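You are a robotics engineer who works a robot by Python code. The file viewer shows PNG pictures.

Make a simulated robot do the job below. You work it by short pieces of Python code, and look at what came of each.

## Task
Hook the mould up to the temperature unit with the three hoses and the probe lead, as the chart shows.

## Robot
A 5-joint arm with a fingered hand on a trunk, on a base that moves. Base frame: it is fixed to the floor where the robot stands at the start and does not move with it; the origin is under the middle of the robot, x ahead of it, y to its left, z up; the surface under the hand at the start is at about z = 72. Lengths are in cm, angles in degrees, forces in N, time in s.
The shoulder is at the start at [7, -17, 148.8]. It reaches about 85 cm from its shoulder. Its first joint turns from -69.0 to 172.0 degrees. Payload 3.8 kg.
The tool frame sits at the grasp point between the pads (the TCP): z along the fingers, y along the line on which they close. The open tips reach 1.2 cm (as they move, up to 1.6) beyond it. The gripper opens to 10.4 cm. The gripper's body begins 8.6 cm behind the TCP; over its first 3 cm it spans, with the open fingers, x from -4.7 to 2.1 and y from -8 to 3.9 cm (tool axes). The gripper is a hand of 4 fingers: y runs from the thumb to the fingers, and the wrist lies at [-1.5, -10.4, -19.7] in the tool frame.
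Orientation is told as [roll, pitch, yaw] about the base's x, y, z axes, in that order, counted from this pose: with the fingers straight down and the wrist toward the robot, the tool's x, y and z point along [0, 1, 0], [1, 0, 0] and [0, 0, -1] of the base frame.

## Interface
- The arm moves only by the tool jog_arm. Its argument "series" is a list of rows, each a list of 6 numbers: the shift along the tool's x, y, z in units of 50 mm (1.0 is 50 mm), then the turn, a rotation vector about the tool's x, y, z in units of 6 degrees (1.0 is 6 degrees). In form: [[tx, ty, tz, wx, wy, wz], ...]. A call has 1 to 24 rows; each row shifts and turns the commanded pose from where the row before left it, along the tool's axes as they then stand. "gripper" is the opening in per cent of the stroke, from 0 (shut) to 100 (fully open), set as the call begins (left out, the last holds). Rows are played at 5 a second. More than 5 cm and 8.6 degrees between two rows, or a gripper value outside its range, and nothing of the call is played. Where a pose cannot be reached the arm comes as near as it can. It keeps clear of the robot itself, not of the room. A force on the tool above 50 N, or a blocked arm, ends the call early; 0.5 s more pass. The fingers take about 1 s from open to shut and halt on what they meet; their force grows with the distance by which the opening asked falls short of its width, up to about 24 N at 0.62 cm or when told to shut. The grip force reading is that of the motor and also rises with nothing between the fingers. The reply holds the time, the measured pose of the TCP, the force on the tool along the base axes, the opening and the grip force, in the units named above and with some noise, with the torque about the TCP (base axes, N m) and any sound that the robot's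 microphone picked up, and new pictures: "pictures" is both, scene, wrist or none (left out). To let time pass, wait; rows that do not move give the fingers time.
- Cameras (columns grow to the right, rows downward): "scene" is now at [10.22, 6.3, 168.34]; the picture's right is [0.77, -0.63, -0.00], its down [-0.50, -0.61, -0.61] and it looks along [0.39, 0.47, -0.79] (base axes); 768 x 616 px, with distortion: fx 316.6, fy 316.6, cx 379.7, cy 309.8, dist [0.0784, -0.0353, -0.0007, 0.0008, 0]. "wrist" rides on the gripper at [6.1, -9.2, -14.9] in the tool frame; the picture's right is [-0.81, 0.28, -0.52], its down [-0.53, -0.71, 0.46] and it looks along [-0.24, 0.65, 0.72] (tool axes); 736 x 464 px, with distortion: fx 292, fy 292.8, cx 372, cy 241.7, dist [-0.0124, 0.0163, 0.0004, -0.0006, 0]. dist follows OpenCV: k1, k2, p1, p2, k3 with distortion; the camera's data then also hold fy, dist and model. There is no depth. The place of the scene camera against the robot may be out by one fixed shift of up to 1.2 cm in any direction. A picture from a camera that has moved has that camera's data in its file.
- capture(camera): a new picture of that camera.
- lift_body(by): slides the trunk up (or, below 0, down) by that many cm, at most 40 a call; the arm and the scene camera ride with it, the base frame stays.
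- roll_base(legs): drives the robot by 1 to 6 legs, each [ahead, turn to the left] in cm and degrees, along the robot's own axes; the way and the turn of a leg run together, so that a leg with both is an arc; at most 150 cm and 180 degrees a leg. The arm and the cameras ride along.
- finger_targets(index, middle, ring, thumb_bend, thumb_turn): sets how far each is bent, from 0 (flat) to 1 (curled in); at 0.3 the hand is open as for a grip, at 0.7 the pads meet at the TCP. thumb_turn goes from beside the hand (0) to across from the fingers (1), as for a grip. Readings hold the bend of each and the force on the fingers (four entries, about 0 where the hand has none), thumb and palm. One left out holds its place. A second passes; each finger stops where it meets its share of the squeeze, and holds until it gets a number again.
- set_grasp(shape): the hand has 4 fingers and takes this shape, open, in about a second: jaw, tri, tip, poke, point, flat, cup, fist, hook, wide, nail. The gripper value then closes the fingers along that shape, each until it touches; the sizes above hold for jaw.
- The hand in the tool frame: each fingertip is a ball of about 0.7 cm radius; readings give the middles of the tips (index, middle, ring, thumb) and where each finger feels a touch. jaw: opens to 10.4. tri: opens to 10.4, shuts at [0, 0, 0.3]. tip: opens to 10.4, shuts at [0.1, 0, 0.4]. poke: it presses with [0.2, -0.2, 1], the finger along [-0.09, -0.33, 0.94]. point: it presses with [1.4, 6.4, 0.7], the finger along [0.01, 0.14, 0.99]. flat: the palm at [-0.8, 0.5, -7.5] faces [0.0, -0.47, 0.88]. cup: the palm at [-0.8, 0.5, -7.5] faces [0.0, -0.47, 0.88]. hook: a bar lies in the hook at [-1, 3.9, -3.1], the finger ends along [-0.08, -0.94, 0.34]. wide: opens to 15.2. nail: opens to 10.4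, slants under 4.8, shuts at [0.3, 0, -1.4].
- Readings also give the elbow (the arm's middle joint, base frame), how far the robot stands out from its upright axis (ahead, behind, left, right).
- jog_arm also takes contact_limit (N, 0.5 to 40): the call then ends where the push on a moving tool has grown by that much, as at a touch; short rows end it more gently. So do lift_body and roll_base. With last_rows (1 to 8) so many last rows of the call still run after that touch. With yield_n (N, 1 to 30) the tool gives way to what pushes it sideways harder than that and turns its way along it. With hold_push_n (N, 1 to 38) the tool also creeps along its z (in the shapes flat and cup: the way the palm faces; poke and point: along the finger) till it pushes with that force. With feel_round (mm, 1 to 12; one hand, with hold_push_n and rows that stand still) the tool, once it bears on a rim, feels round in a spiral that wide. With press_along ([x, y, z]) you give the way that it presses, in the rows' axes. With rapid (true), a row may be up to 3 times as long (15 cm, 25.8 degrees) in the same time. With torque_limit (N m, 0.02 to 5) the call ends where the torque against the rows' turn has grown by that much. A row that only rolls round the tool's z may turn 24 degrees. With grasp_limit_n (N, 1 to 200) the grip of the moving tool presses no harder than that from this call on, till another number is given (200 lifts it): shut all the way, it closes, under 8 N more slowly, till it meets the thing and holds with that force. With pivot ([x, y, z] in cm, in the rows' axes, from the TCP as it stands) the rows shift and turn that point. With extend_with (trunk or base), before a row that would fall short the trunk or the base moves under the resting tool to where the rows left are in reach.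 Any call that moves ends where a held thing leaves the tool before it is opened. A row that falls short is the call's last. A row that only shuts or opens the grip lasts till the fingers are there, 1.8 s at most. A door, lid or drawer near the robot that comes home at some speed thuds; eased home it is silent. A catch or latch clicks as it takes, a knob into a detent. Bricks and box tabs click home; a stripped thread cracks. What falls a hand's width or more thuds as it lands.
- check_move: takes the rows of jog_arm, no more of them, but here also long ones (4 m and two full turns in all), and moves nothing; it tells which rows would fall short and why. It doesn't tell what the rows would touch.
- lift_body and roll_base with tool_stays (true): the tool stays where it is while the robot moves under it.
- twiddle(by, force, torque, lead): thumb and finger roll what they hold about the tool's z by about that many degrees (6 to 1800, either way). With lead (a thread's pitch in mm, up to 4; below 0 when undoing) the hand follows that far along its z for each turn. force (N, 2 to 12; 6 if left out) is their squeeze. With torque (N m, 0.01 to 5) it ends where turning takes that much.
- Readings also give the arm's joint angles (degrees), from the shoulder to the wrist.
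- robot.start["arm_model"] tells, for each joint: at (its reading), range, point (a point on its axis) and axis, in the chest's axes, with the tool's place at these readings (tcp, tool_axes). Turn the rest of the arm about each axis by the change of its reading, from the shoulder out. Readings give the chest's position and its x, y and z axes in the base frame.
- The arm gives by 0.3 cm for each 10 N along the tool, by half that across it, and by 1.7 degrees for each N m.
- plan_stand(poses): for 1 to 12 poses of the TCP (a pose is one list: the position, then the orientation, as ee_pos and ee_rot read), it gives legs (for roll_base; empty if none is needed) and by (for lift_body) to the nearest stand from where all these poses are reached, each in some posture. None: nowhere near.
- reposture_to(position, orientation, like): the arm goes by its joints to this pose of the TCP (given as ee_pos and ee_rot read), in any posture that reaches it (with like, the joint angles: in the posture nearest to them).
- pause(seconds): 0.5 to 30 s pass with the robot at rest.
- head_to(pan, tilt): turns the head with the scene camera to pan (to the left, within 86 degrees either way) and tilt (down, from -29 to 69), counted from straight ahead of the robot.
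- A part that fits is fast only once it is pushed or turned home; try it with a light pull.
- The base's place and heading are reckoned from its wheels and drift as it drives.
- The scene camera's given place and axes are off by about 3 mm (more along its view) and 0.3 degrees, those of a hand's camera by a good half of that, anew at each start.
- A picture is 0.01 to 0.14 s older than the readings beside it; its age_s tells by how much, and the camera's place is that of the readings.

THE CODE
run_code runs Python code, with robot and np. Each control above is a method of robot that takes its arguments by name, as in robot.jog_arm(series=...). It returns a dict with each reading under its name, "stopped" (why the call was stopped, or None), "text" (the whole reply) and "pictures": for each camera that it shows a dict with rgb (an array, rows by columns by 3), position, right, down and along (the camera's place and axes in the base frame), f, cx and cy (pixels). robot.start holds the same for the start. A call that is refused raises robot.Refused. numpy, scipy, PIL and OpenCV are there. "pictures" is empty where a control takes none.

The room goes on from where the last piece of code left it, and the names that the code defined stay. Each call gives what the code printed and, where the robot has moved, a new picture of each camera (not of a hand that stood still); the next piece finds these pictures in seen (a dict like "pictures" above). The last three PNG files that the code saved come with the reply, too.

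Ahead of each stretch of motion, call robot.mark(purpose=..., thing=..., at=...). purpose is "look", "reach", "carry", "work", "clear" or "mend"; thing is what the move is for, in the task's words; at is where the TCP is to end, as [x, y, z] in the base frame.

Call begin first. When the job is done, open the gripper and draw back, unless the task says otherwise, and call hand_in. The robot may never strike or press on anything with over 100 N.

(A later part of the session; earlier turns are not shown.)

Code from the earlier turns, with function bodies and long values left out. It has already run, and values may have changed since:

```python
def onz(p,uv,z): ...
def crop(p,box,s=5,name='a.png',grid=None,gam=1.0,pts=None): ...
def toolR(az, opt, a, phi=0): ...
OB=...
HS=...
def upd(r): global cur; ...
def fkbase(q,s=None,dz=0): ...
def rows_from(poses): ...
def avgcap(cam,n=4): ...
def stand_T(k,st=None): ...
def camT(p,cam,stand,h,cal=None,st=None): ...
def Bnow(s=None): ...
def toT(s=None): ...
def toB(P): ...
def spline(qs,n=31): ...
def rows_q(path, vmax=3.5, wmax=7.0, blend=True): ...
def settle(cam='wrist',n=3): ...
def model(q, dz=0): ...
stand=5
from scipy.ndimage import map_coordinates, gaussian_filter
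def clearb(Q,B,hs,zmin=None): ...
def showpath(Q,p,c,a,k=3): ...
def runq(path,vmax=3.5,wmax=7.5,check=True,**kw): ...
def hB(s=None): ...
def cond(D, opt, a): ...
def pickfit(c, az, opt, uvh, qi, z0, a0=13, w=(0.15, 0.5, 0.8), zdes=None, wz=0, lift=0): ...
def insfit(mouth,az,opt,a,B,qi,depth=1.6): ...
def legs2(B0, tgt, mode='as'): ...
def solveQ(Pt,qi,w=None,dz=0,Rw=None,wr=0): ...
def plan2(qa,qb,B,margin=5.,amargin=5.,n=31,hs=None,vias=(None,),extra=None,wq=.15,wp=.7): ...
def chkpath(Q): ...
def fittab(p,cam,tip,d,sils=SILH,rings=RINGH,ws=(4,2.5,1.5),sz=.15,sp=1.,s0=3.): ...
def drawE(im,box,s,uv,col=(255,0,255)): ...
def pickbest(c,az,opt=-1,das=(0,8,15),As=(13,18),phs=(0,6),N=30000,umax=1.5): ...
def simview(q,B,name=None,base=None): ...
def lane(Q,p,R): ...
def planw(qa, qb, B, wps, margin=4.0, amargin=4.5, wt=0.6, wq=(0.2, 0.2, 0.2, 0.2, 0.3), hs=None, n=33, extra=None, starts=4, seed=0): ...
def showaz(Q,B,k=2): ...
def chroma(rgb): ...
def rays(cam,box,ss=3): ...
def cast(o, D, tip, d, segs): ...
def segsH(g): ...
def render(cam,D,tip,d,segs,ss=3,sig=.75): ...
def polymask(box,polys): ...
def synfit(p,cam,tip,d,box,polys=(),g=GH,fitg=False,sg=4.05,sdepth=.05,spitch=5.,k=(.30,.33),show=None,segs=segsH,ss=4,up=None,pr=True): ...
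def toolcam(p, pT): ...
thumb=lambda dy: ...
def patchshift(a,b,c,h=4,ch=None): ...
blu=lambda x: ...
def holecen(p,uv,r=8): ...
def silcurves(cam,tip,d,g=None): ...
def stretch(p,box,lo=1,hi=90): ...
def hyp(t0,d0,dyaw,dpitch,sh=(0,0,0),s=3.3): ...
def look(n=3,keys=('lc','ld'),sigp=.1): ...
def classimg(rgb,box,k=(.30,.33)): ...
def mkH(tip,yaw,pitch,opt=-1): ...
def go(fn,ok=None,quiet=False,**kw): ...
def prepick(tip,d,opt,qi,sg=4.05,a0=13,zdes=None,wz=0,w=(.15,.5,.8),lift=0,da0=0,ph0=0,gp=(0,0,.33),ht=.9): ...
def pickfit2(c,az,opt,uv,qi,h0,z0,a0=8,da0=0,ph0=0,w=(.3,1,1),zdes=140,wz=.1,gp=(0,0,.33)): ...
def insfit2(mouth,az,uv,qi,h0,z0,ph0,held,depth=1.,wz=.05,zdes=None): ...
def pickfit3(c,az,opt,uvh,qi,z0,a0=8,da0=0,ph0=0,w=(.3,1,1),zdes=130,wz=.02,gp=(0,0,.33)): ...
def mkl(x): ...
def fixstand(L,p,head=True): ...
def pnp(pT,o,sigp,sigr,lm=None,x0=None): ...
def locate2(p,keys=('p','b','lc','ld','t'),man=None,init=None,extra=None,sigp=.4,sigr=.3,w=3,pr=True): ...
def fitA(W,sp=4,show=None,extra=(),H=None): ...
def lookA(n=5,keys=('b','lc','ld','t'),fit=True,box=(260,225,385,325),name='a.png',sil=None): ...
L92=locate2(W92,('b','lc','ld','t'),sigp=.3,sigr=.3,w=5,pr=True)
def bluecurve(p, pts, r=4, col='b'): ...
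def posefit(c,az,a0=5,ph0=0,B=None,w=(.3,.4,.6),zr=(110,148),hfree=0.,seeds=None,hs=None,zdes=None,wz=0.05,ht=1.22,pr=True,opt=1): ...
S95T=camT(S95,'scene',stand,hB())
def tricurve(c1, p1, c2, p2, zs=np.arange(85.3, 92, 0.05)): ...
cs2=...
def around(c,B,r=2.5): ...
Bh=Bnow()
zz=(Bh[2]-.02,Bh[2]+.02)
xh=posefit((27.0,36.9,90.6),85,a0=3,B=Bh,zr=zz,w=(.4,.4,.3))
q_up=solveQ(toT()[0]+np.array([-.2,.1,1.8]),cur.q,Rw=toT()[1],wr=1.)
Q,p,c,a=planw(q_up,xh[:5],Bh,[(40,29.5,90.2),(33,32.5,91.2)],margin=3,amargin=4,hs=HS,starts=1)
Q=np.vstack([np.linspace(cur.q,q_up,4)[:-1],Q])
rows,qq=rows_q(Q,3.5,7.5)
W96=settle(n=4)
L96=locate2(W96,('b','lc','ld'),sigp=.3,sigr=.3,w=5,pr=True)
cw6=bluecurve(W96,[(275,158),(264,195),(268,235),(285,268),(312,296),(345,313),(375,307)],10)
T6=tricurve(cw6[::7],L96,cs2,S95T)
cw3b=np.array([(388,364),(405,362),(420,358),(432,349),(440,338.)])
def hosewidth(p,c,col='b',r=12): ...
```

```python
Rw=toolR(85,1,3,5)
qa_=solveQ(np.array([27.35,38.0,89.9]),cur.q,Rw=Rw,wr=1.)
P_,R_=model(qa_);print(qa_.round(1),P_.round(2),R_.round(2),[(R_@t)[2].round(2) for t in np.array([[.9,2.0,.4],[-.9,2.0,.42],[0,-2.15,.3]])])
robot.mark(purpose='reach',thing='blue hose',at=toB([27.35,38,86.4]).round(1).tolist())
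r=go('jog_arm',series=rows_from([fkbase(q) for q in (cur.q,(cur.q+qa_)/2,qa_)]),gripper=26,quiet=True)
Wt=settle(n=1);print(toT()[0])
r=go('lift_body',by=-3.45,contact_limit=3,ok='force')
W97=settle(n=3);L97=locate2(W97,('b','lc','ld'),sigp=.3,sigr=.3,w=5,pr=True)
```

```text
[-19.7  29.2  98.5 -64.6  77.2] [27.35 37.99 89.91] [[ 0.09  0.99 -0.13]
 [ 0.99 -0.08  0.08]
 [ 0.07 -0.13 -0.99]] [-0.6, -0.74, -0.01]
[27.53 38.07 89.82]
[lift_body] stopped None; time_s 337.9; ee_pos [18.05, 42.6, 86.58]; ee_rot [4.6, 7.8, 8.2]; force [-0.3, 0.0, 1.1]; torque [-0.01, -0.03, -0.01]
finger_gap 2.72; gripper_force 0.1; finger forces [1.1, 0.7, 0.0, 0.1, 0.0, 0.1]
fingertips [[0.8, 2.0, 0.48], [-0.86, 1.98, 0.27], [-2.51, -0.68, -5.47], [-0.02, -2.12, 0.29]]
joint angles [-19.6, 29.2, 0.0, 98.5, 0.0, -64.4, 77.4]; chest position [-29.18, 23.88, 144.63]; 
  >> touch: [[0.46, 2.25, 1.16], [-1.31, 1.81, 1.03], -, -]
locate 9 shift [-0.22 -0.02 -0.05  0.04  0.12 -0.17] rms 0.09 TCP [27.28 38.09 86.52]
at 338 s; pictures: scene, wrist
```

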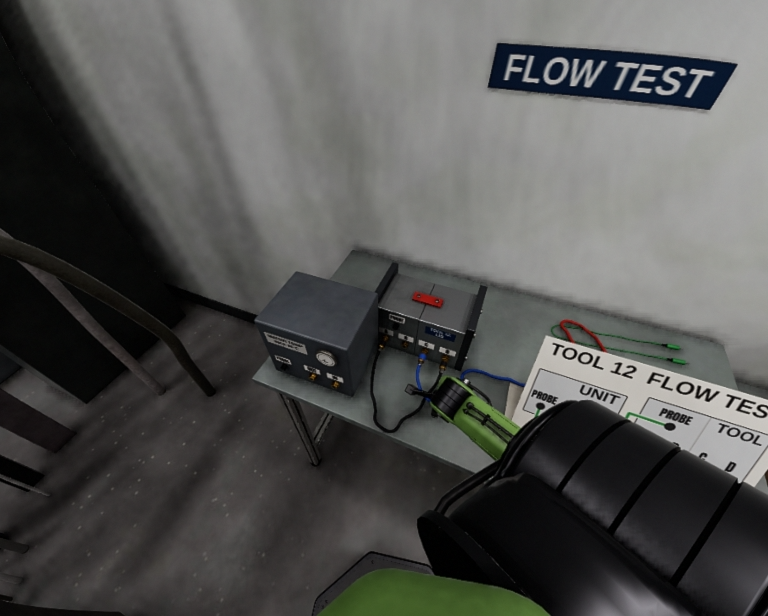

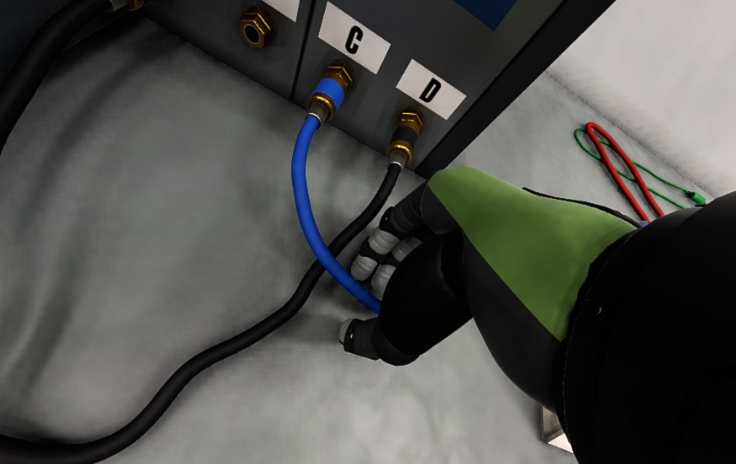

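```python
r=go('jog_arm',series=[[0]*6]*5,gripper=0,grasp_limit_n=8)
W98=settle(n=3);crop(W98,(280,200,440,380),5,'a.png',20,.6)
```

```text
[jog_arm] stopped None; time_s 341.1; ee_pos [18.06, 42.52, 86.33]; ee_rot [4.5, 7.8, 8.2]; force [1.5, 0.5, -1.1]; torque [0.02, 0.0, 0.01]
finger_gap 0.0; gripper_force 7.8; finger forces [0.0, 0.1, 0.0, 0.0, 0.0, 0.0]
fingertips [[1.02, 0.16, 0.46], [-0.81, 0.18, 0.47], [-2.49, -0.51, -6.57], [-0.01, -0.7, 0.36]]
joint angles [-19.6, 29.0, 0.0, 98.4, 0.0, -64.4, 77.3]; chest position [-29.13, 23.89, 144.63]; 
  >> mean force: [0.08, 0.4, 0.57]
  >> joints allow a turn about the tool's z of: [0.0, 0.0]
at 341 s; pictures: scene, wrist, a.png
```

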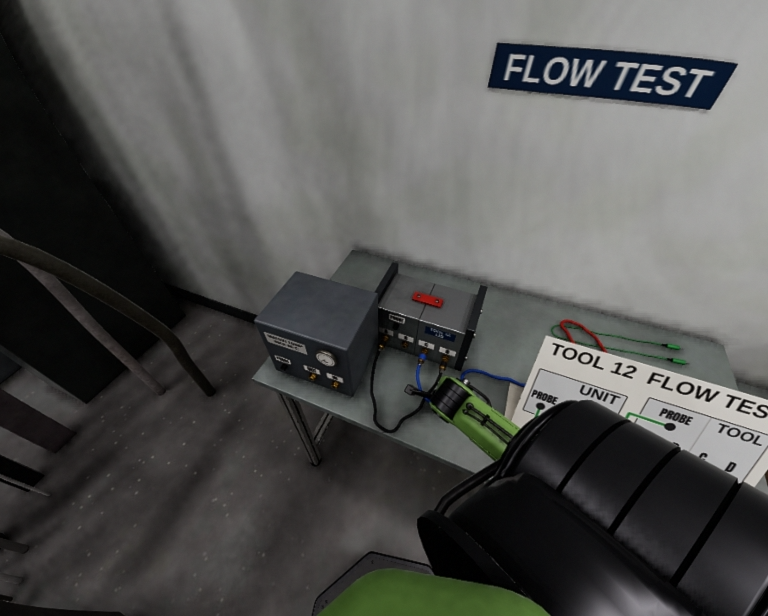

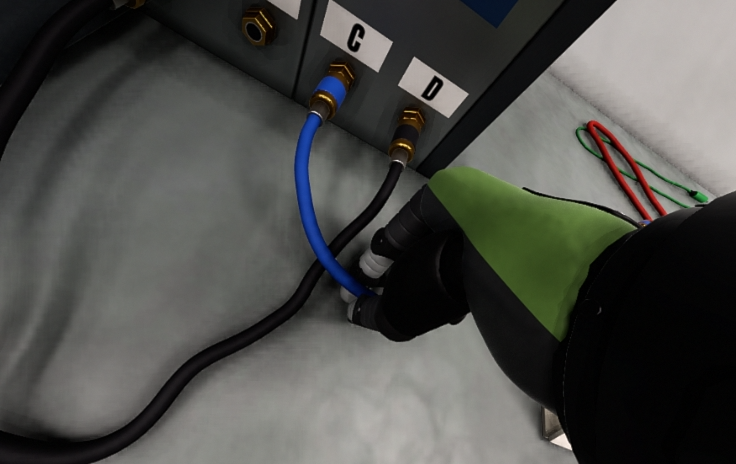

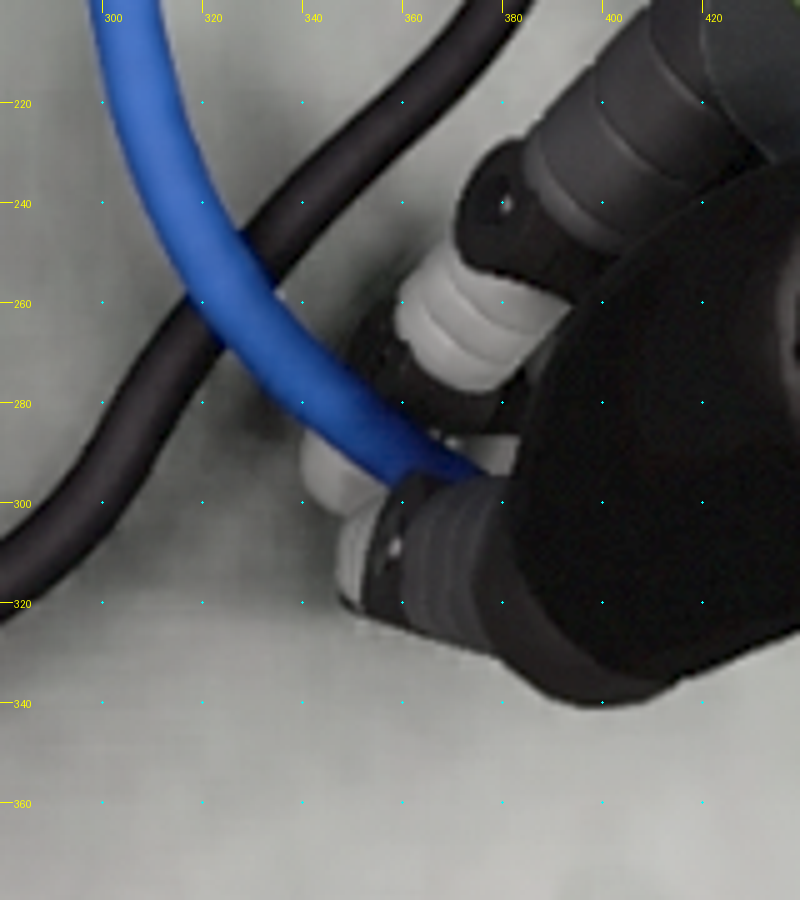

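```python
Bh=Bnow();Bh[2]=148.1;zz=(148.08,148.12)
wp=[posefit(c,az,a0=0,B=Bh,zr=zz,w=(.2,.2,.2))[:5] for c,az in (((25,41,96.5),88),((20,45,100),88),((13,47,100),90))]
robot.mark(purpose='carry',thing='blue hose (draw its free end to the front)',at=toB([3,36,93]).round(1).tolist())
go('lift_body',by=round(148.1-Bnow()[2],2),quiet=True)
Q=spline([cur.q]+wp,31);showpath(Q,*[clearb(Q,Bnow(),HS)[i] for i in (0,2,3)],6)
r=runq(Q,vmax=2.,contact_limit=5)
S99=avgcap('scene',3);W99=settle(n=3)
```

```text
c [25.  41.  96.5] az 88 -> q [-19.  29. 113. -79.  72.] trunk 148.1 h 57.6 az 89.8 a 2.5 phi 7.2 hand 5.8 arm 18.0 cost 1.2
c [ 20  45 100] az 88 -> q [-16.  22. 122. -90.  67.] trunk 148.1 h 57.6 az 91.6 a 5.2 phi 11.6 hand 11.5 arm 18.4 cost 3.5
c [ 13  47 100] az 90 -> q [-19.  13. 127. -91.  61.] trunk 148.1 h 57.6 az 96.4 a 9.5 phi 17.8 hand 11.0 arm 20.0 cost 9.0
    [-20.  29.  99. -65.  78.] [27.3 38.1 89.8] hand -0.8 arm 15.2
    [-20.  30. 106. -72.  75.] [26.6 39.3 92.9] hand 2.0 arm 17.4
    [-19.  29. 113. -79.  72.] [25.3 40.9 95.9] hand 5.1 arm 17.8
    [-17.  26. 118. -86.  70.] [23.  43.3 98.6] hand 8.7 arm 17.7
    [-16.  20. 123. -90.  66.] [18.9 45.6 99.9] hand 11.9 arm 18.3
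    [-19.  13. 127. -91.  61.] [13.1 47.1 99.8] hand 10.8 arm 19.8
rows 13
[jog_arm] stopped stopped in row 4: the force on the tool changed by as much as was asked; the commanded pose now lies on the row's line, as far along as the tool got; time_s 345.1; ee_pos [16.57, 44.12, 94.33]; ee_rot [2.1, 7.1, 11.6]; force [1.6, 1.7, -2.1]; torque [-0.1, 0.02, -0.04]
finger_gap 0.0; gripper_force 8.2; finger forces [0.1, 0.0, 0.0, 0.1, 0.1, 0.1]
fingertips [[1.14, 0.63, 0.54], [-0.78, 0.09, 0.29], [-2.52, -0.38, -6.62], [0.1, -0.56, 0.25]]
joint angles [-19.1, 29.6, 0.0, 109.2, 0.0, -75.8, 73.0]; chest position [-29.02, 24.05, 147.83]; 
  >> joints allow a turn about the tool's z of: [0.0, 0.0]
  >> stopped in row 4: the force on the tool changed by as much as was asked; the commanded pose now lies on the row's line, as far along as the tool got
Traceback (most recent call last):
  File "code280", line 6, in <module>
    r=runq(Q,vmax=2.,contact_limit=5)
  File "code77", line 9, in runq
    r=go('jog_arm',series=rows[i:i+m],quiet=True,**kw);kw.pop('gripper',None)
  File "code223", line 5, in go
    if r['stopped'] and not(ok is not None and ok in r['stopped']): raise Halt(r['stopped'])
                                                                    ^^^^^^^^^^^^^^^^^^^^^^^^
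Halt: stopped in row 4: the force on the tool changed by as much as was asked; the commanded pose now lies on the row's line, as far along as the tool got
at 345 s; pictures: scene, wrist
```

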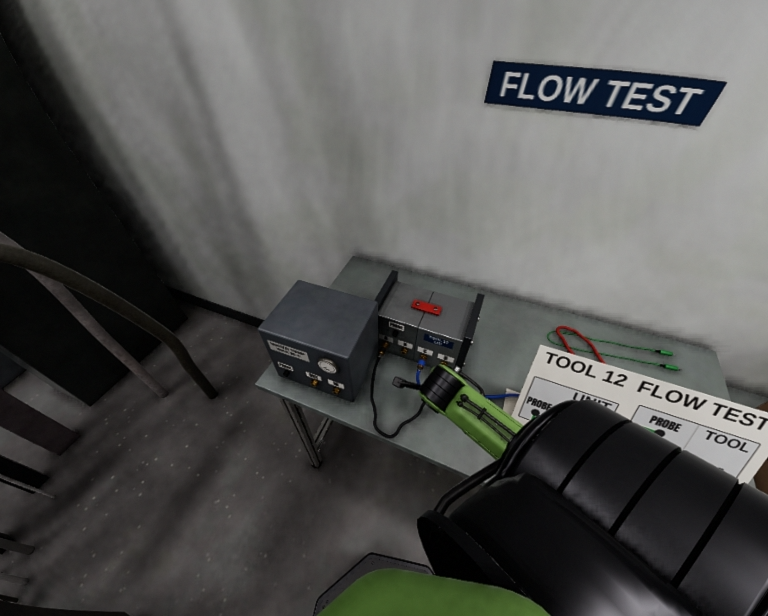

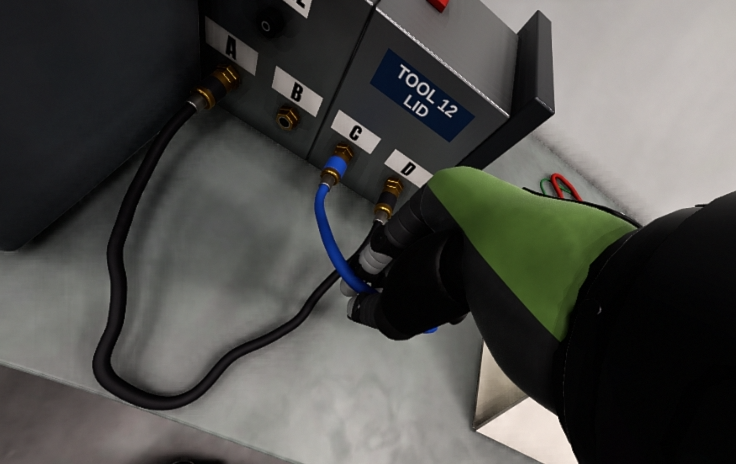

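```python
r=upd(robot.pause(seconds=1));Rs=stand_T(stand)[0];print((Rs@np.array(r['mean force'])).round(2),r['torque'],r['fingertips'],toT()[0])
W99=settle(n=4);L99=locate2(W99,('b','lc','ld'),sigp=.3,sigr=.3,w=5,pr=True);S99=avgcap('scene',4)
crop(W99,(280,130,480,360),4,'a.png',20,.6);crop(S99,(370,330,560,450),6,'b.png',20,.7)
```

```text
[ 3.23  1.02 -2.4 ] [-0.08, 0.05, -0.08] [[1.14, 0.63, 0.54], [-0.78, 0.09, 0.29], [-2.52, -0.38, -6.62], [0.1, -0.56, 0.25]] [26.25 40.   94.32]
locate 12 shift [-0.16 -0.07 -0.02 -0.01  0.03 -0.04] rms 0.07 TCP [26.03 40.03 94.45]
at 346 s; pictures: scene, wrist, a.png, b.png
```

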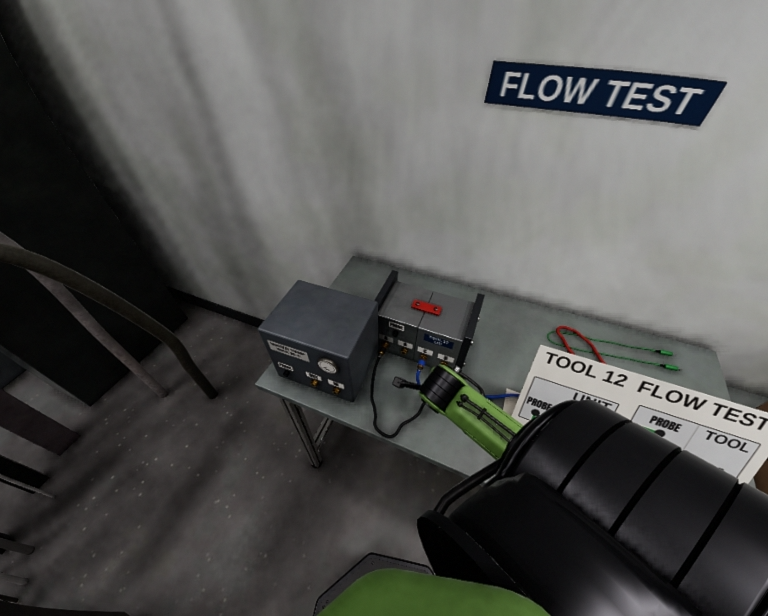

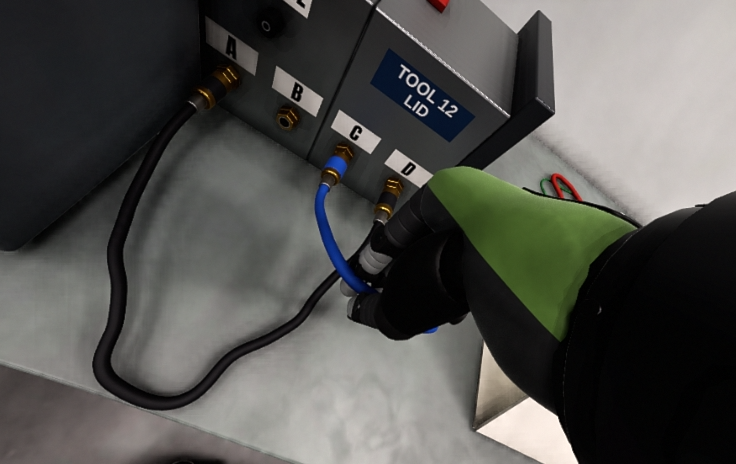

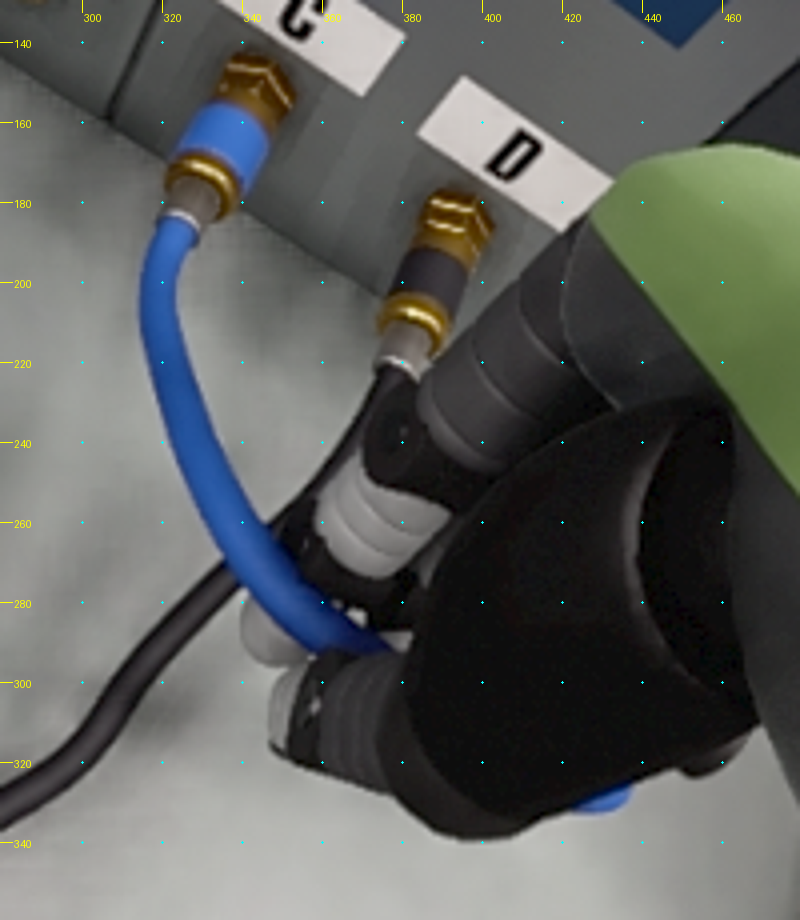

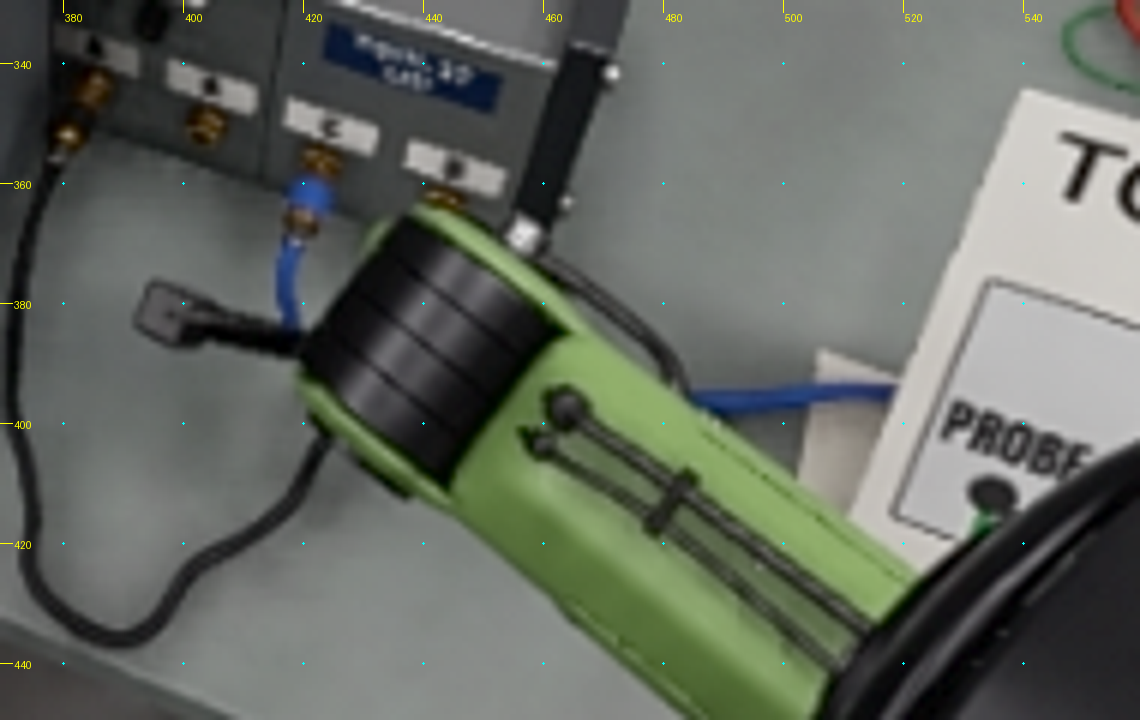

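```python
Bh=Bnow();zz=(Bh[2]-.02,Bh[2]+.02)
S99T=camT(S99,'scene',stand,hB())
print([onz(S99T,np.array(x,float),z).round(1) for x in ((486,397),(500,396),(517,395)) for z in (86.2,88)])
wp=[posefit(c,az,a0=0,B=Bh,zr=zz,w=(.25,.25,.25))[:5] for c,az in (((27.5,35.5,92.8),112),((32,31.3,91.5),128),((38,28,91),122))]
Q=spline([cur.q]+wp,31);showpath(Q,*[clearb(Q,Bnow(),HS)[i] for i in (0,2,3)],3)
```

```text
[array([37.4, 26.8, 86.2]), array([36.3, 27. , 88. ]), array([39.2, 23.3, 86.2]), array([38.1, 23.7, 88. ]), array([41.3, 19.2, 86.2]), array([40.1, 19.6, 88. ])]
c [27.5 35.5 92.8] az 112 -> q [-31.  39. 107. -50.  64.] trunk 147.8 h 57.6 az 112.1 a 0.1 phi 0.3 hand 2.3 arm 13.7 cost 0.0
c [32.  31.3 91.5] az 128 -> q [-37.  47.  95. -25.  61.] trunk 147.8 h 57.6 az 126.8 a -1.5 phi -4.7 hand 3.3 arm 6.9 cost 0.8
c [38 28 91] az 122 -> q [-28.  47.  88. -39.  58.] trunk 147.9 h 57.6 az 116.1 a -11.9 phi -2.5 hand 1.3 arm 4.1 cost 6.0
    [-19.  30. 109. -76.  73.] [26.2 40.1 94.5] hand 3.4 arm 17.7
    [-22.  32. 109. -70.  70.] [26.5 38.8 94.1] hand 3.0 arm 17.7
    [-25.  34. 109. -65.  68.] [26.7 37.6 93.7] hand 2.7 arm 16.8
    [-28.  36. 108. -58.  65.] [27.  36.5 93.3] hand 2.4 arm 15.4
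    [-31.  39. 107. -50.  64.] [27.5 35.5 92.8] hand 2.3 arm 13.7
    [-34.  42. 104. -41.  63.] [28.1 34.5 92.4] hand 2.5 arm 11.8
    [-36.  44. 101. -32.  62.] [29.  33.4 92.1] hand 3.2 arm 9.9
    [-37.  47.  97. -26.  61.] [30.4 32.3 91.8] hand 4.0 arm 8.1
    [-36.  48.  94. -25.  60.] [32.6 31.  91.4] hand 3.0 arm 6.5
    [-33.  47.  91. -30.  59.] [35.4 29.6 91.1] hand 1.8 arm 5.1
    [-28.  47.  88. -39.  58.] [38. 28. 91.] hand 1.3 arm 4.1
at 346 s; pictures: none, as the robot has not moved
```

```python
wp=[posefit(c,az,a0=0,B=Bh,zr=zz,w=(.25,.25,.25))[:5] for c,az in (((27.3,35.5,92.8),110),((31.5,31.,91.5),125),((37,26.8,90.5),118))]
Q=spline([cur.q]+wp,31);cc=clearb(Q,Bnow(),HS);print(cc[2].min(),cc[3].min())
robot.mark(purpose='reach',thing='middle of the blue hose (fingers slide along it)',at=toB([37,26.8,90.5]).round(1).tolist())
r=runq(Q,vmax=2.,contact_limit=5,ok='force')
S100=avgcap('scene',3);W100=settle(n=3);print(toT()[0])
```

```text
c [27.3 35.5 92.8] az 110 -> q [-31.  38. 107. -52.  65.] trunk 147.8 h 57.6 az 110.2 a 0.3 phi 0.9 hand 2.4 arm 14.0 cost 0.0
c [31.5 31.  91.5] az 125 -> q [-37.  47.  96. -28.  63.] trunk 147.8 h 57.6 az 124.2 a -1.0 phi -3.6 hand 3.3 arm 7.4 cost 0.5
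c [37.  26.8 90.5] az 118 -> q [-28.  46.  89. -44.  59.] trunk 147.9 h 57.6 az 113.0 a -13.9 phi -0.4 hand 1.3 arm 4.7 cost 7.2
1.2891898803109156 4.709226449095345
rows 11
[jog_arm] stopped stopped in row 3: the force on the tool changed by as much as was asked; the commanded pose now lies on the row's line, as far along as the tool got; time_s 348.1; ee_pos [17.51, 42.1, 93.52]; ee_rot [1.1, 3.9, 22.4]; force [4.0, 4.2, -3.2]; torque [-0.11, 0.04, -0.11]
finger_gap 0.0; gripper_force 8.4; finger forces [0.0, 0.1, 0.0, 0.0, 0.2, 0.1]
fingertips [[1.21, 0.85, 0.65], [-0.97, 0.02, 0.21], [-2.52, -0.38, -6.62], [0.23, -0.4, 0.27]]
joint angles [-25.1, 33.5, 0.0, 108.8, 0.0, -64.6, 68.2]; chest position [-29.02, 24.08, 147.83]; 
  >> joints allow a turn about the tool's z of: [0.0, 0.0]
  >> stopped in row 3: the force on the tool changed by as much as was asked; the commanded pose now lies on the row's line, as far along as the tool got
stopped stopped in row 3: the force on the tool changed by as much as was asked; the commanded pose now lies on the row's line, as far along as the tool got; time_s 348.1; ee_pos [17.51, 42.1, 93.52]; ee_rot [1.1, 3.9, 22.4]; force [4.0, 4.2, -3.2]; torque [-0.11, 0.04, -0.11]
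finger_gap 0.0; gripper_force 8.4; finger forces [0.0, 0.1, 0.0, 0.0, 0.2, 0.1]
fingertips [[1.21, 0.85, 0.65], [-0.97, 0.02, 0.21], [-2.52, -0.38, -6.62], [0.23, -0.4, 0.27]]
joint angles [-25.1, 33.5, 0.0, 108.8, 0.0, -64.6, 68.2]; chest position [-29.02, 24.08, 147.83]; 
  >> joints allow a turn about the tool's z of: [0.0, 0.0]
  >> stopped in row 3: the force on the tool changed by as much as was asked; the commanded pose now lies on the row's line, as far along as the tool got
q err [  3.36 -12.06  19.85 -21.     9.67]
[26.83 37.86 93.61]
at 348 s; pictures: scene, wrist
```

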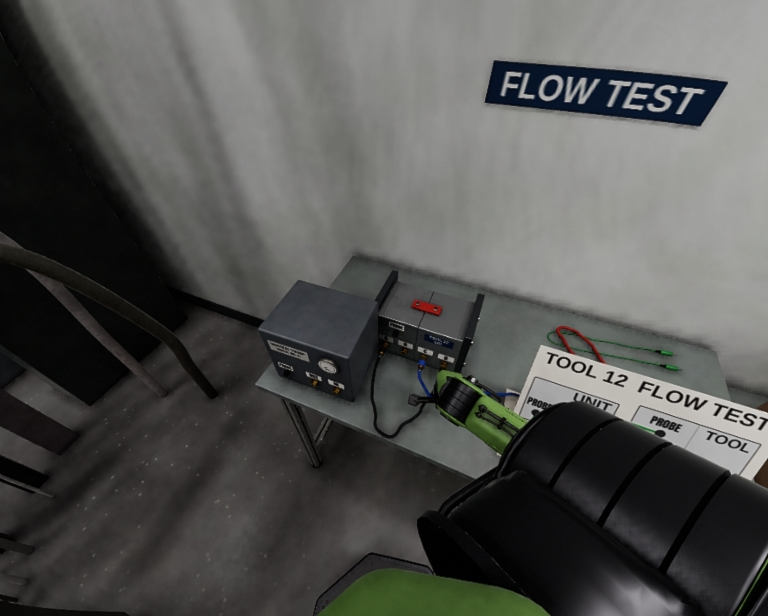

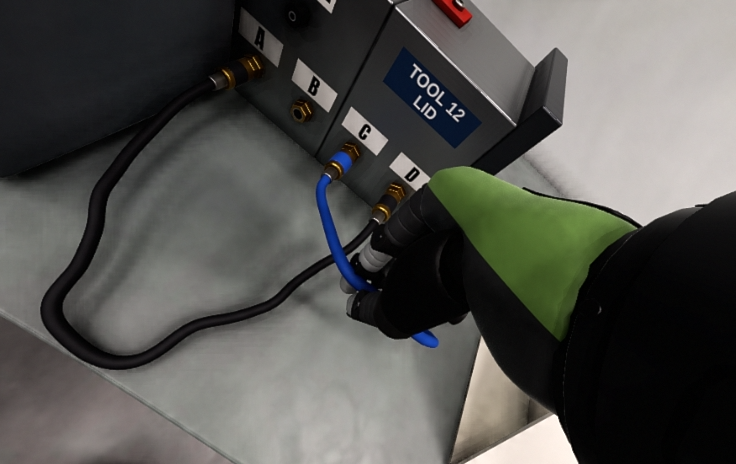

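```python
P,R=toT();print(cur.r['bend'])
q_1=solveQ(P+np.array([1.2,.9,-2.2]),cur.q,Rw=R,wr=.7)
r=go('jog_arm',series=rows_from([fkbase(q) for q in np.linspace(cur.q,q_1,3)]),quiet=True);print(r['force'],r['fingertips'])
r=go('jog_arm',series=[[0]*6]*3,gripper=3.5)
W101=settle(n=3);crop(W101,(280,130,480,360),4,'a.png',20,.6)
```

```text
[0.65, 0.72, 1.0, 0.7, 1.0]
[-0.2, 0.0, -0.7] [[1.07, 0.53, 0.57], [-0.97, 0.02, 0.21], [-2.52, -0.38, -6.62], [0.15, -0.52, 0.2]]
[jog_arm] stopped None; time_s 350.3; ee_pos [18.07, 42.95, 91.27]; ee_rot [1.7, 4.4, 22.3]; force [-0.3, 1.1, 0.7]; torque [-0.01, 0.03, -0.01]
finger_gap 0.26; gripper_force 0.2; finger forces [0.1, 0.0, 0.0, 0.0, 0.0, 0.0]
fingertips [[0.93, 0.92, 0.45], [-0.95, 0.9, 0.37], [-2.52, -0.72, -5.43], [-0.03, -1.07, 0.32]]
joint angles [-21.8, 31.1, 0.0, 102.5, 0.0, -61.0, 65.6]; chest position [-29.24, 24.01, 147.84]; 
  >> mean force: [-0.1, -0.18, -0.16]
  >> joints allow a turn about the tool's z of: [0.0, 0.0]
at 350 s; pictures: scene, wrist, a.png
```

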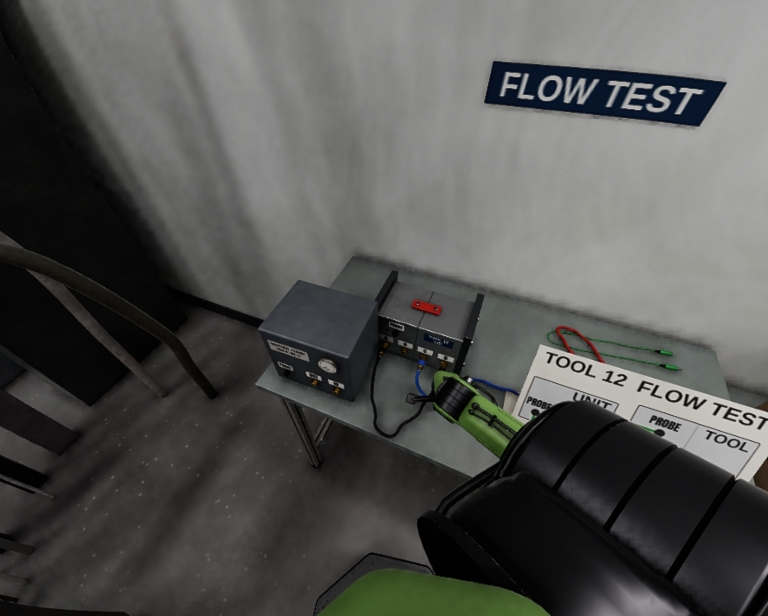

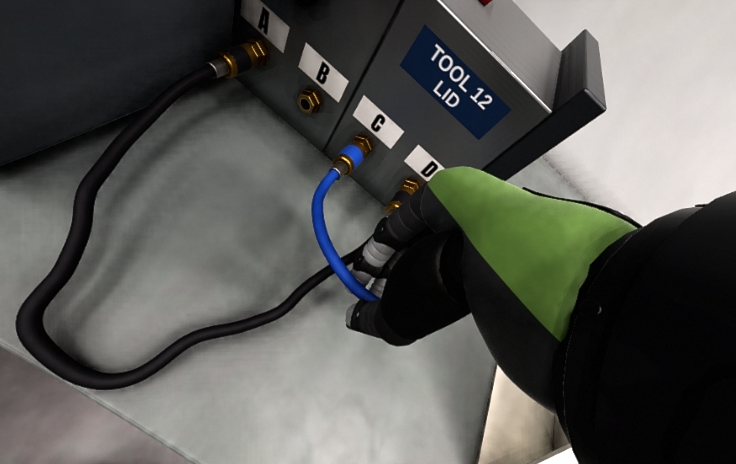

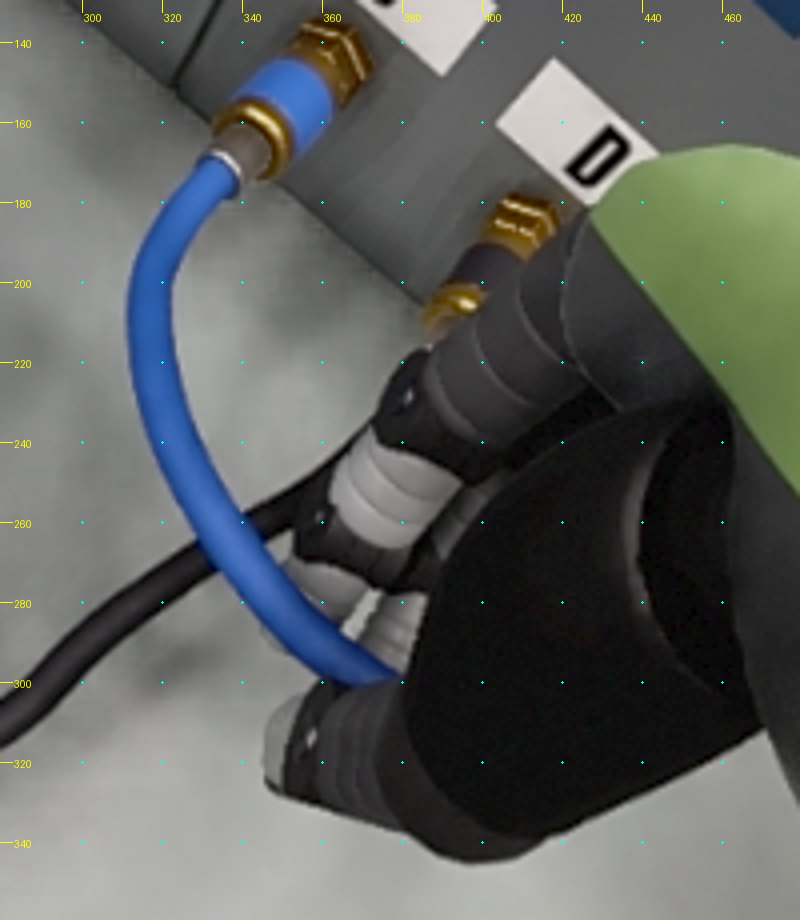

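```python
wp=[posefit(c,az,a0=0,B=Bh,zr=zz,w=(.25,.25,.25))[:5] for c,az in (((28.3,35.,90.6),112),((32,31.,90),125),((37.5,27.3,89.7),116))]
Q=spline([cur.q]+wp,31);cc=clearb(Q,Bnow(),HS);print(cc[2].round(1),cc[3].min())
r=runq(Q,vmax=2.,contact_limit=4,ok='force')
S102=avgcap('scene',3);W102=settle(n=3);print(toT()[0])
```

```text
c [28.3 35.  90.6] az 112 -> q [-30.  37. 101. -45.  63.] trunk 147.8 h 57.6 az 111.3 a 1.0 phi 0.3 hand 1.4 arm 11.7 cost 0.2
c [32. 31. 90.] az 125 -> q [-34.  44.  92. -26.  59.] trunk 147.8 h 57.6 az 123.8 a -1.5 phi -4.0 hand 2.9 arm 6.4 cost 0.6
c [37.5 27.3 89.7] az 116 -> q [-26.  44.  86. -42.  60.] trunk 147.9 h 57.6 az 110.3 a -11.9 phi -1.0 hand 1.3 arm 4.1 cost 5.7
[0.6 0.5 0.4 0.4 0.3 0.4 0.6 0.8 1.1 1.3 1.6 1.8 2.1 2.4 2.6 2.9 3.2 3.5 3.8 3.6 3.2 2.8 2.5 2.1 1.8 1.6 1.5 1.4 1.3 1.4 1.4] 4.2512018975191115
rows 10
[jog_arm] stopped stopped in row 5: the force on the tool changed by as much as was asked; the commanded pose now lies on the row's line, as far along as the tool got; time_s 353.4; ee_pos [20.75, 38.46, 90.43]; ee_rot [0.8, -1.8, 40.1]; force [1.1, 2.1, 0.8]; torque [-0.05, -0.01, -0.03]
finger_gap 0.4; gripper_force 0.0; finger forces [0.0, 0.0, 0.0, 0.0, 0.0, 0.1]
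fingertips [[0.79, 0.77, 0.38], [-0.95, 0.9, 0.37], [-2.52, -0.72, -5.43], [0.07, -0.96, 0.33]]
joint angles [-32.8, 40.4, 0.0, 98.6, 0.0, -36.7, 61.8]; chest position [-29.18, 24.11, 147.81]; 
  >> joints allow a turn about the tool's z of: [0.0, 0.0]
  >> stopped in row 5: the force on the tool changed by as much as was asked; the commanded pose now lies on the row's line, as far along as the tool got
stopped stopped in row 5: the force on the tool changed by as much as was asked; the commanded pose now lies on the row's line, as far along as the tool got; time_s 353.4; ee_pos [20.75, 38.46, 90.43]; ee_rot [0.8, -1.8, 40.1]; force [1.1, 2.1, 0.8]; torque [-0.05, -0.01, -0.03]
finger_gap 0.4; gripper_force 0.0; finger forces [0.0, 0.0, 0.0, 0.0, 0.0, 0.1]
fingertips [[0.79, 0.77, 0.38], [-0.95, 0.9, 0.37], [-2.52, -0.72, -5.43], [0.07, -0.96, 0.33]]
joint angles [-32.8, 40.4, 0.0, 98.6, 0.0, -36.7, 61.8]; chest position [-29.18, 24.11, 147.81]; 
  >> joints allow a turn about the tool's z of: [0.0, 0.0]
  >> stopped in row 5: the force on the tool changed by as much as was asked; the commanded pose now lies on the row's line, as far along as the tool got
q err [-6.54 -3.67 12.44  5.74  2.04]
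[29.22 33.59 90.68]
at 353 s; pictures: scene, wrist
```

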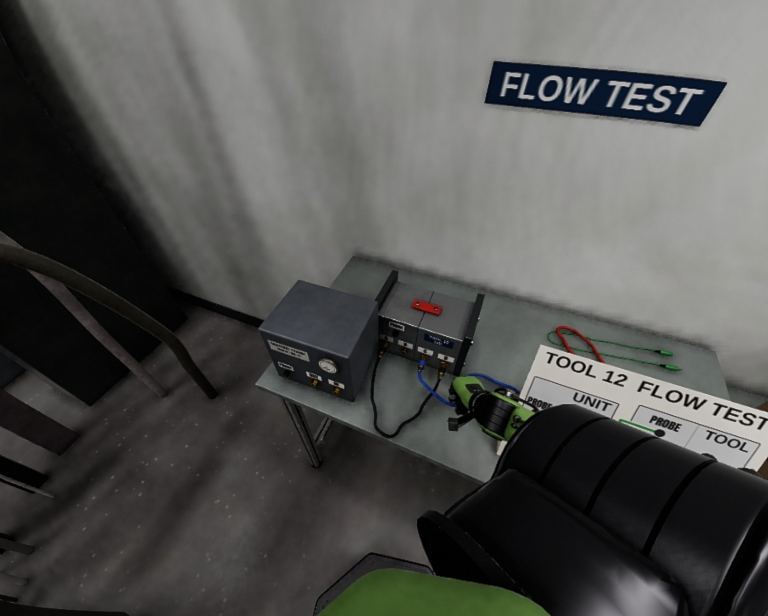

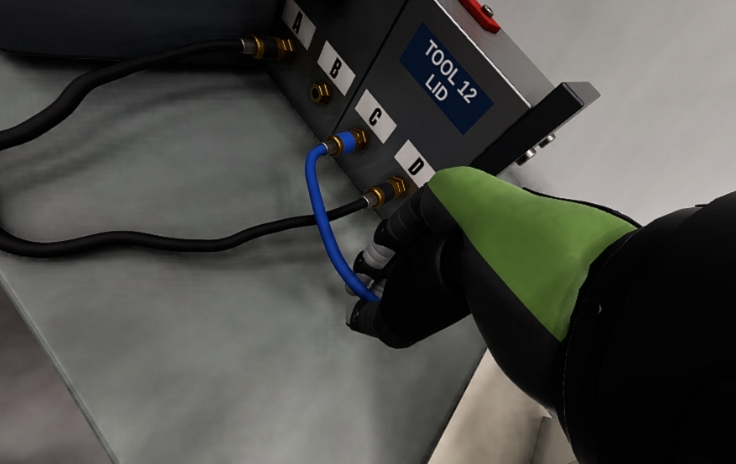

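```python
Bh=Bnow();zz=(Bh[2]-.02,Bh[2]+.02)
OB['foot2']=OB['foot']
del OB['foot2']
wp=[posefit(c,az,a0=0,ph0=ph,B=Bh,zr=zz,w=(.3,.4,.15))[:5] for c,az,ph in (((28.3,34.6,87.0),95,10),((24,34.3,86.9),82,12),((19,35.3,87.0),72,15),((13,38.5,87.5),65,18),((7.5,43,88),62,20),((3,46,88.5),60,22))]
Q=spline([cur.q]+wp,41);cc=clearb(Q,Bnow(),HS);showpath(Q,cc[0],cc[2],cc[3],4)
```

```text
c [28.3 34.6 87. ] az 95 -> q [-22.  31.  93. -55.  69.] trunk 147.8 h 57.6 az 94.8 a -0.2 phi 6.2 hand 1.8 arm 11.7 cost 0.2
c [24.  34.3 86.9] az 82 -> q [-23.  28.  97. -66.  78.] trunk 147.8 h 57.6 az 82.0 a -0.0 phi 11.3 hand 3.3 arm 14.5 cost 0.0
c [19.  35.3 87. ] az 72 -> q [-24.  23. 102. -74.  86.] trunk 147.8 h 57.6 az 72.0 a 0.0 phi 16.4 hand 6.4 arm 17.8 cost 0.0
c [13.  38.5 87.5] az 65 -> q [-24.  15. 106. -81.  89.] trunk 147.8 h 57.6 az 65.0 a 0.0 phi 23.3 hand 10.9 arm 18.9 cost 0.3
c [ 7.5 43.  88. ] az 62 -> q [-22.   7. 108. -85.  88.] trunk 147.8 h 57.6 az 62.1 a 0.1 phi 30.8 hand 13.7 arm 17.7 cost 1.3
c [ 3.  46.  88.5] az 60 -> q [-21.   0. 108. -87.  88.] trunk 147.8 h 57.6 az 60.1 a 0.0 phi 36.8 hand 14.6 arm 18.0 cost 2.5
    [-33.  40.  99. -37.  62.] [29.1 33.7 90.5] hand 2.4 arm 10.0
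    [-28.  37.  95. -43.  63.] [29.7 33.9 89.1] hand 2.1 arm 9.9
    [-24.  34.  93. -49.  65.] [29.5 34.3 87.8] hand 1.5 arm 10.5
    [-22.  31.  93. -55.  68.] [28.4 34.6 87. ] hand 0.6 arm 11.6
    [-22.  29.  94. -60.  73.] [26.5 34.5 86.8] hand 0.3 arm 12.9
    [-23.  28.  97. -66.  78.] [24.  34.3 86.9] hand 0.4 arm 14.5
    [-24.  25. 100. -71.  83.] [21.1 34.7 86.9] hand 0.4 arm 16.4
    [-24.  21. 103. -76.  87.] [17.3 36.  87.1] hand 0.4 arm 19.0
    [-24.  15. 106. -81.  89.] [13.  38.5 87.5] hand 1.4 arm 18.9
    [-22.   8. 107. -85.  88.] [ 8.5 42.2 87.9] hand 4.3 arm 17.8
    [-21.   0. 108. -87.  88.] [ 3.  46.  88.5] hand 8.5 arm 18.0
at 353 s; pictures: none, as the robot has not moved
```

```python
robot.mark(purpose='carry',thing='blue hose (draw its free end to the front)',at=toB([3,46,88.5]).round(1).tolist())
QP=Q.copy()
r=runq(QP[:19],vmax=2.,contact_limit=6,ok='force')
W103=settle(n=3);print(toT()[0]);crop(W103,(260,130,500,380),4,'a.png',20,.6)
```

```text
rows 6
stopped None; time_s 356.9; ee_pos [16.96, 38.17, 86.79]; ee_rot [-0.2, 10.0, 7.9]; force [0.2, 0.7, -0.4]; torque [0.0, -0.01, -0.01]
finger_gap 0.46; gripper_force 0.0; finger forces [0.0, 0.0, 0.0, 0.1, 0.1, 0.0]
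fingertips [[0.89, 0.88, 0.42], [-0.95, 0.9, 0.37], [-2.52, -0.72, -5.43], [0.01, -0.85, 0.32]]
joint angles [-22.8, 28.5, 0.0, 95.7, 0.0, -63.3, 75.8]; chest position [-29.08, 23.97, 147.75]; 
  >> joints allow a turn about the tool's z of: [0.0, 0.0]
q err [-0.05 -0.01 -0.07 -0.1   0.01]
[25.51 34.22 86.78]
at 357 s; pictures: scene, wrist, a.png
```

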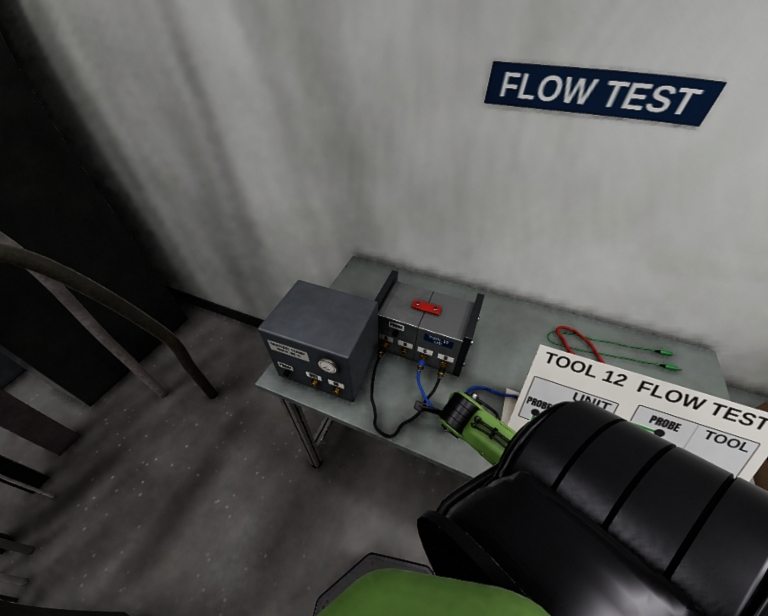

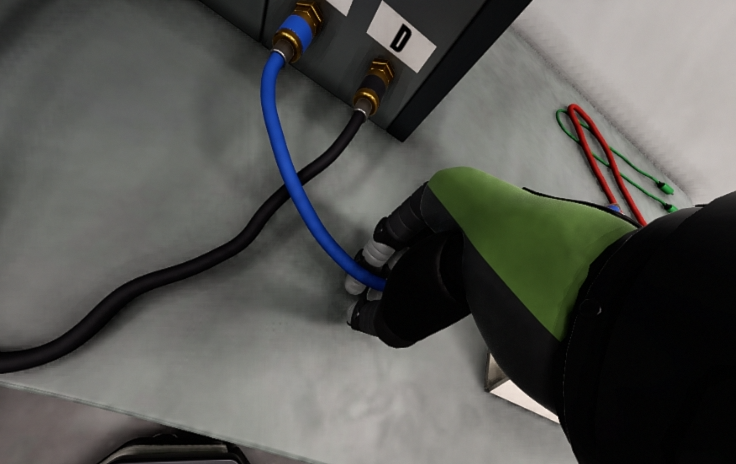

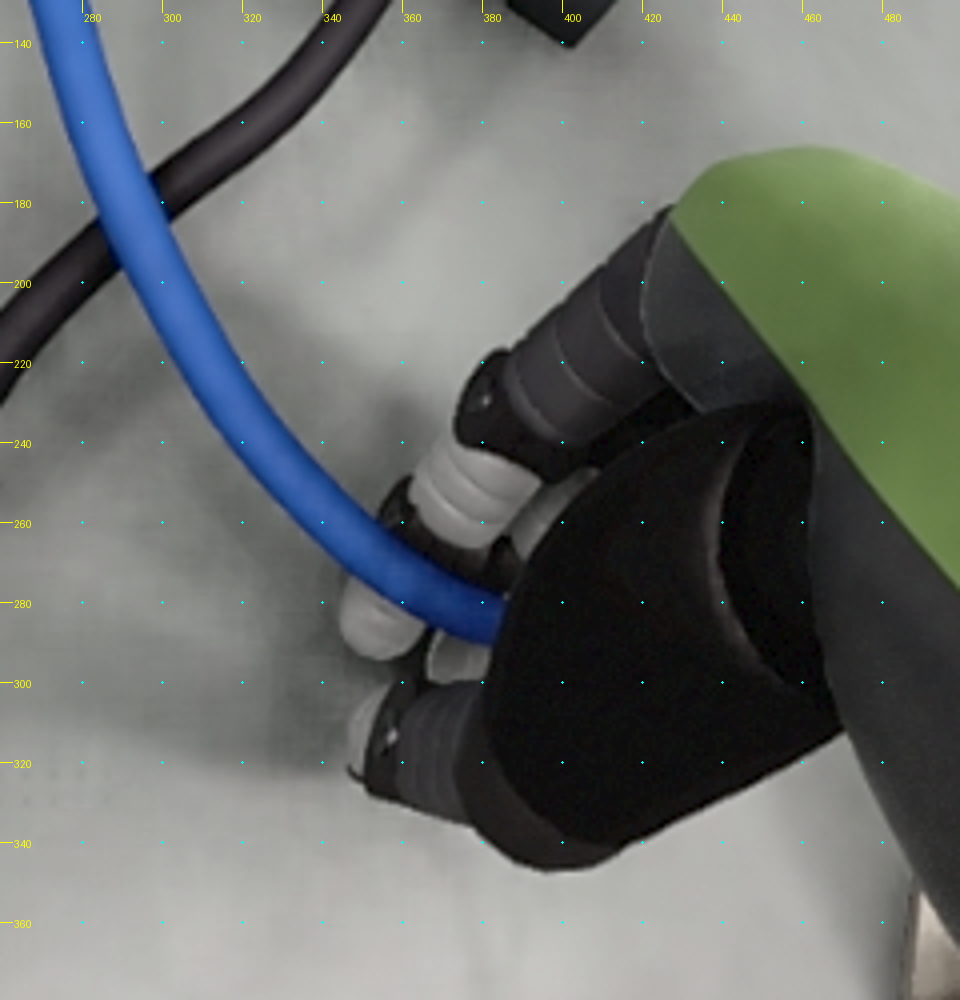

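```python
Q=QP[18:36]+np.linspace(1,0,18)[:,None]*(cur.q-QP[18])
r=runq(Q,vmax=2.5,contact_limit=7,ok='force')
W104=settle(n=3);S104=avgcap('scene',3);print(toT()[0])
```

```text
rows 9
stopped None; time_s 364.3; ee_pos [0.1, 41.52, 87.76]; ee_rot [0.1, 27.9, -13.9]; force [0.6, 0.6, 0.2]; torque [-0.04, 0.02, -0.03]
finger_gap 0.47; gripper_force 0.0; finger forces [0.0, 0.0, 0.0, 0.1, 0.0, 0.0]
fingertips [[0.86, 0.95, 0.36], [-0.89, 0.92, 0.31], [-2.52, -0.72, -5.43], [0.01, -0.85, 0.32]]
joint angles [-22.3, 9.9, 0.0, 106.9, 0.0, -84.0, 88.2]; chest position [-29.09, 23.97, 147.75]; 
  >> joints allow a turn about the tool's z of: [20.0, 0.0]
q err [ 0.16 -0.02 -0.26  0.13 -0.2 ]
[ 9.97 41.17 87.83]
at 364 s; pictures: scene, wrist
```

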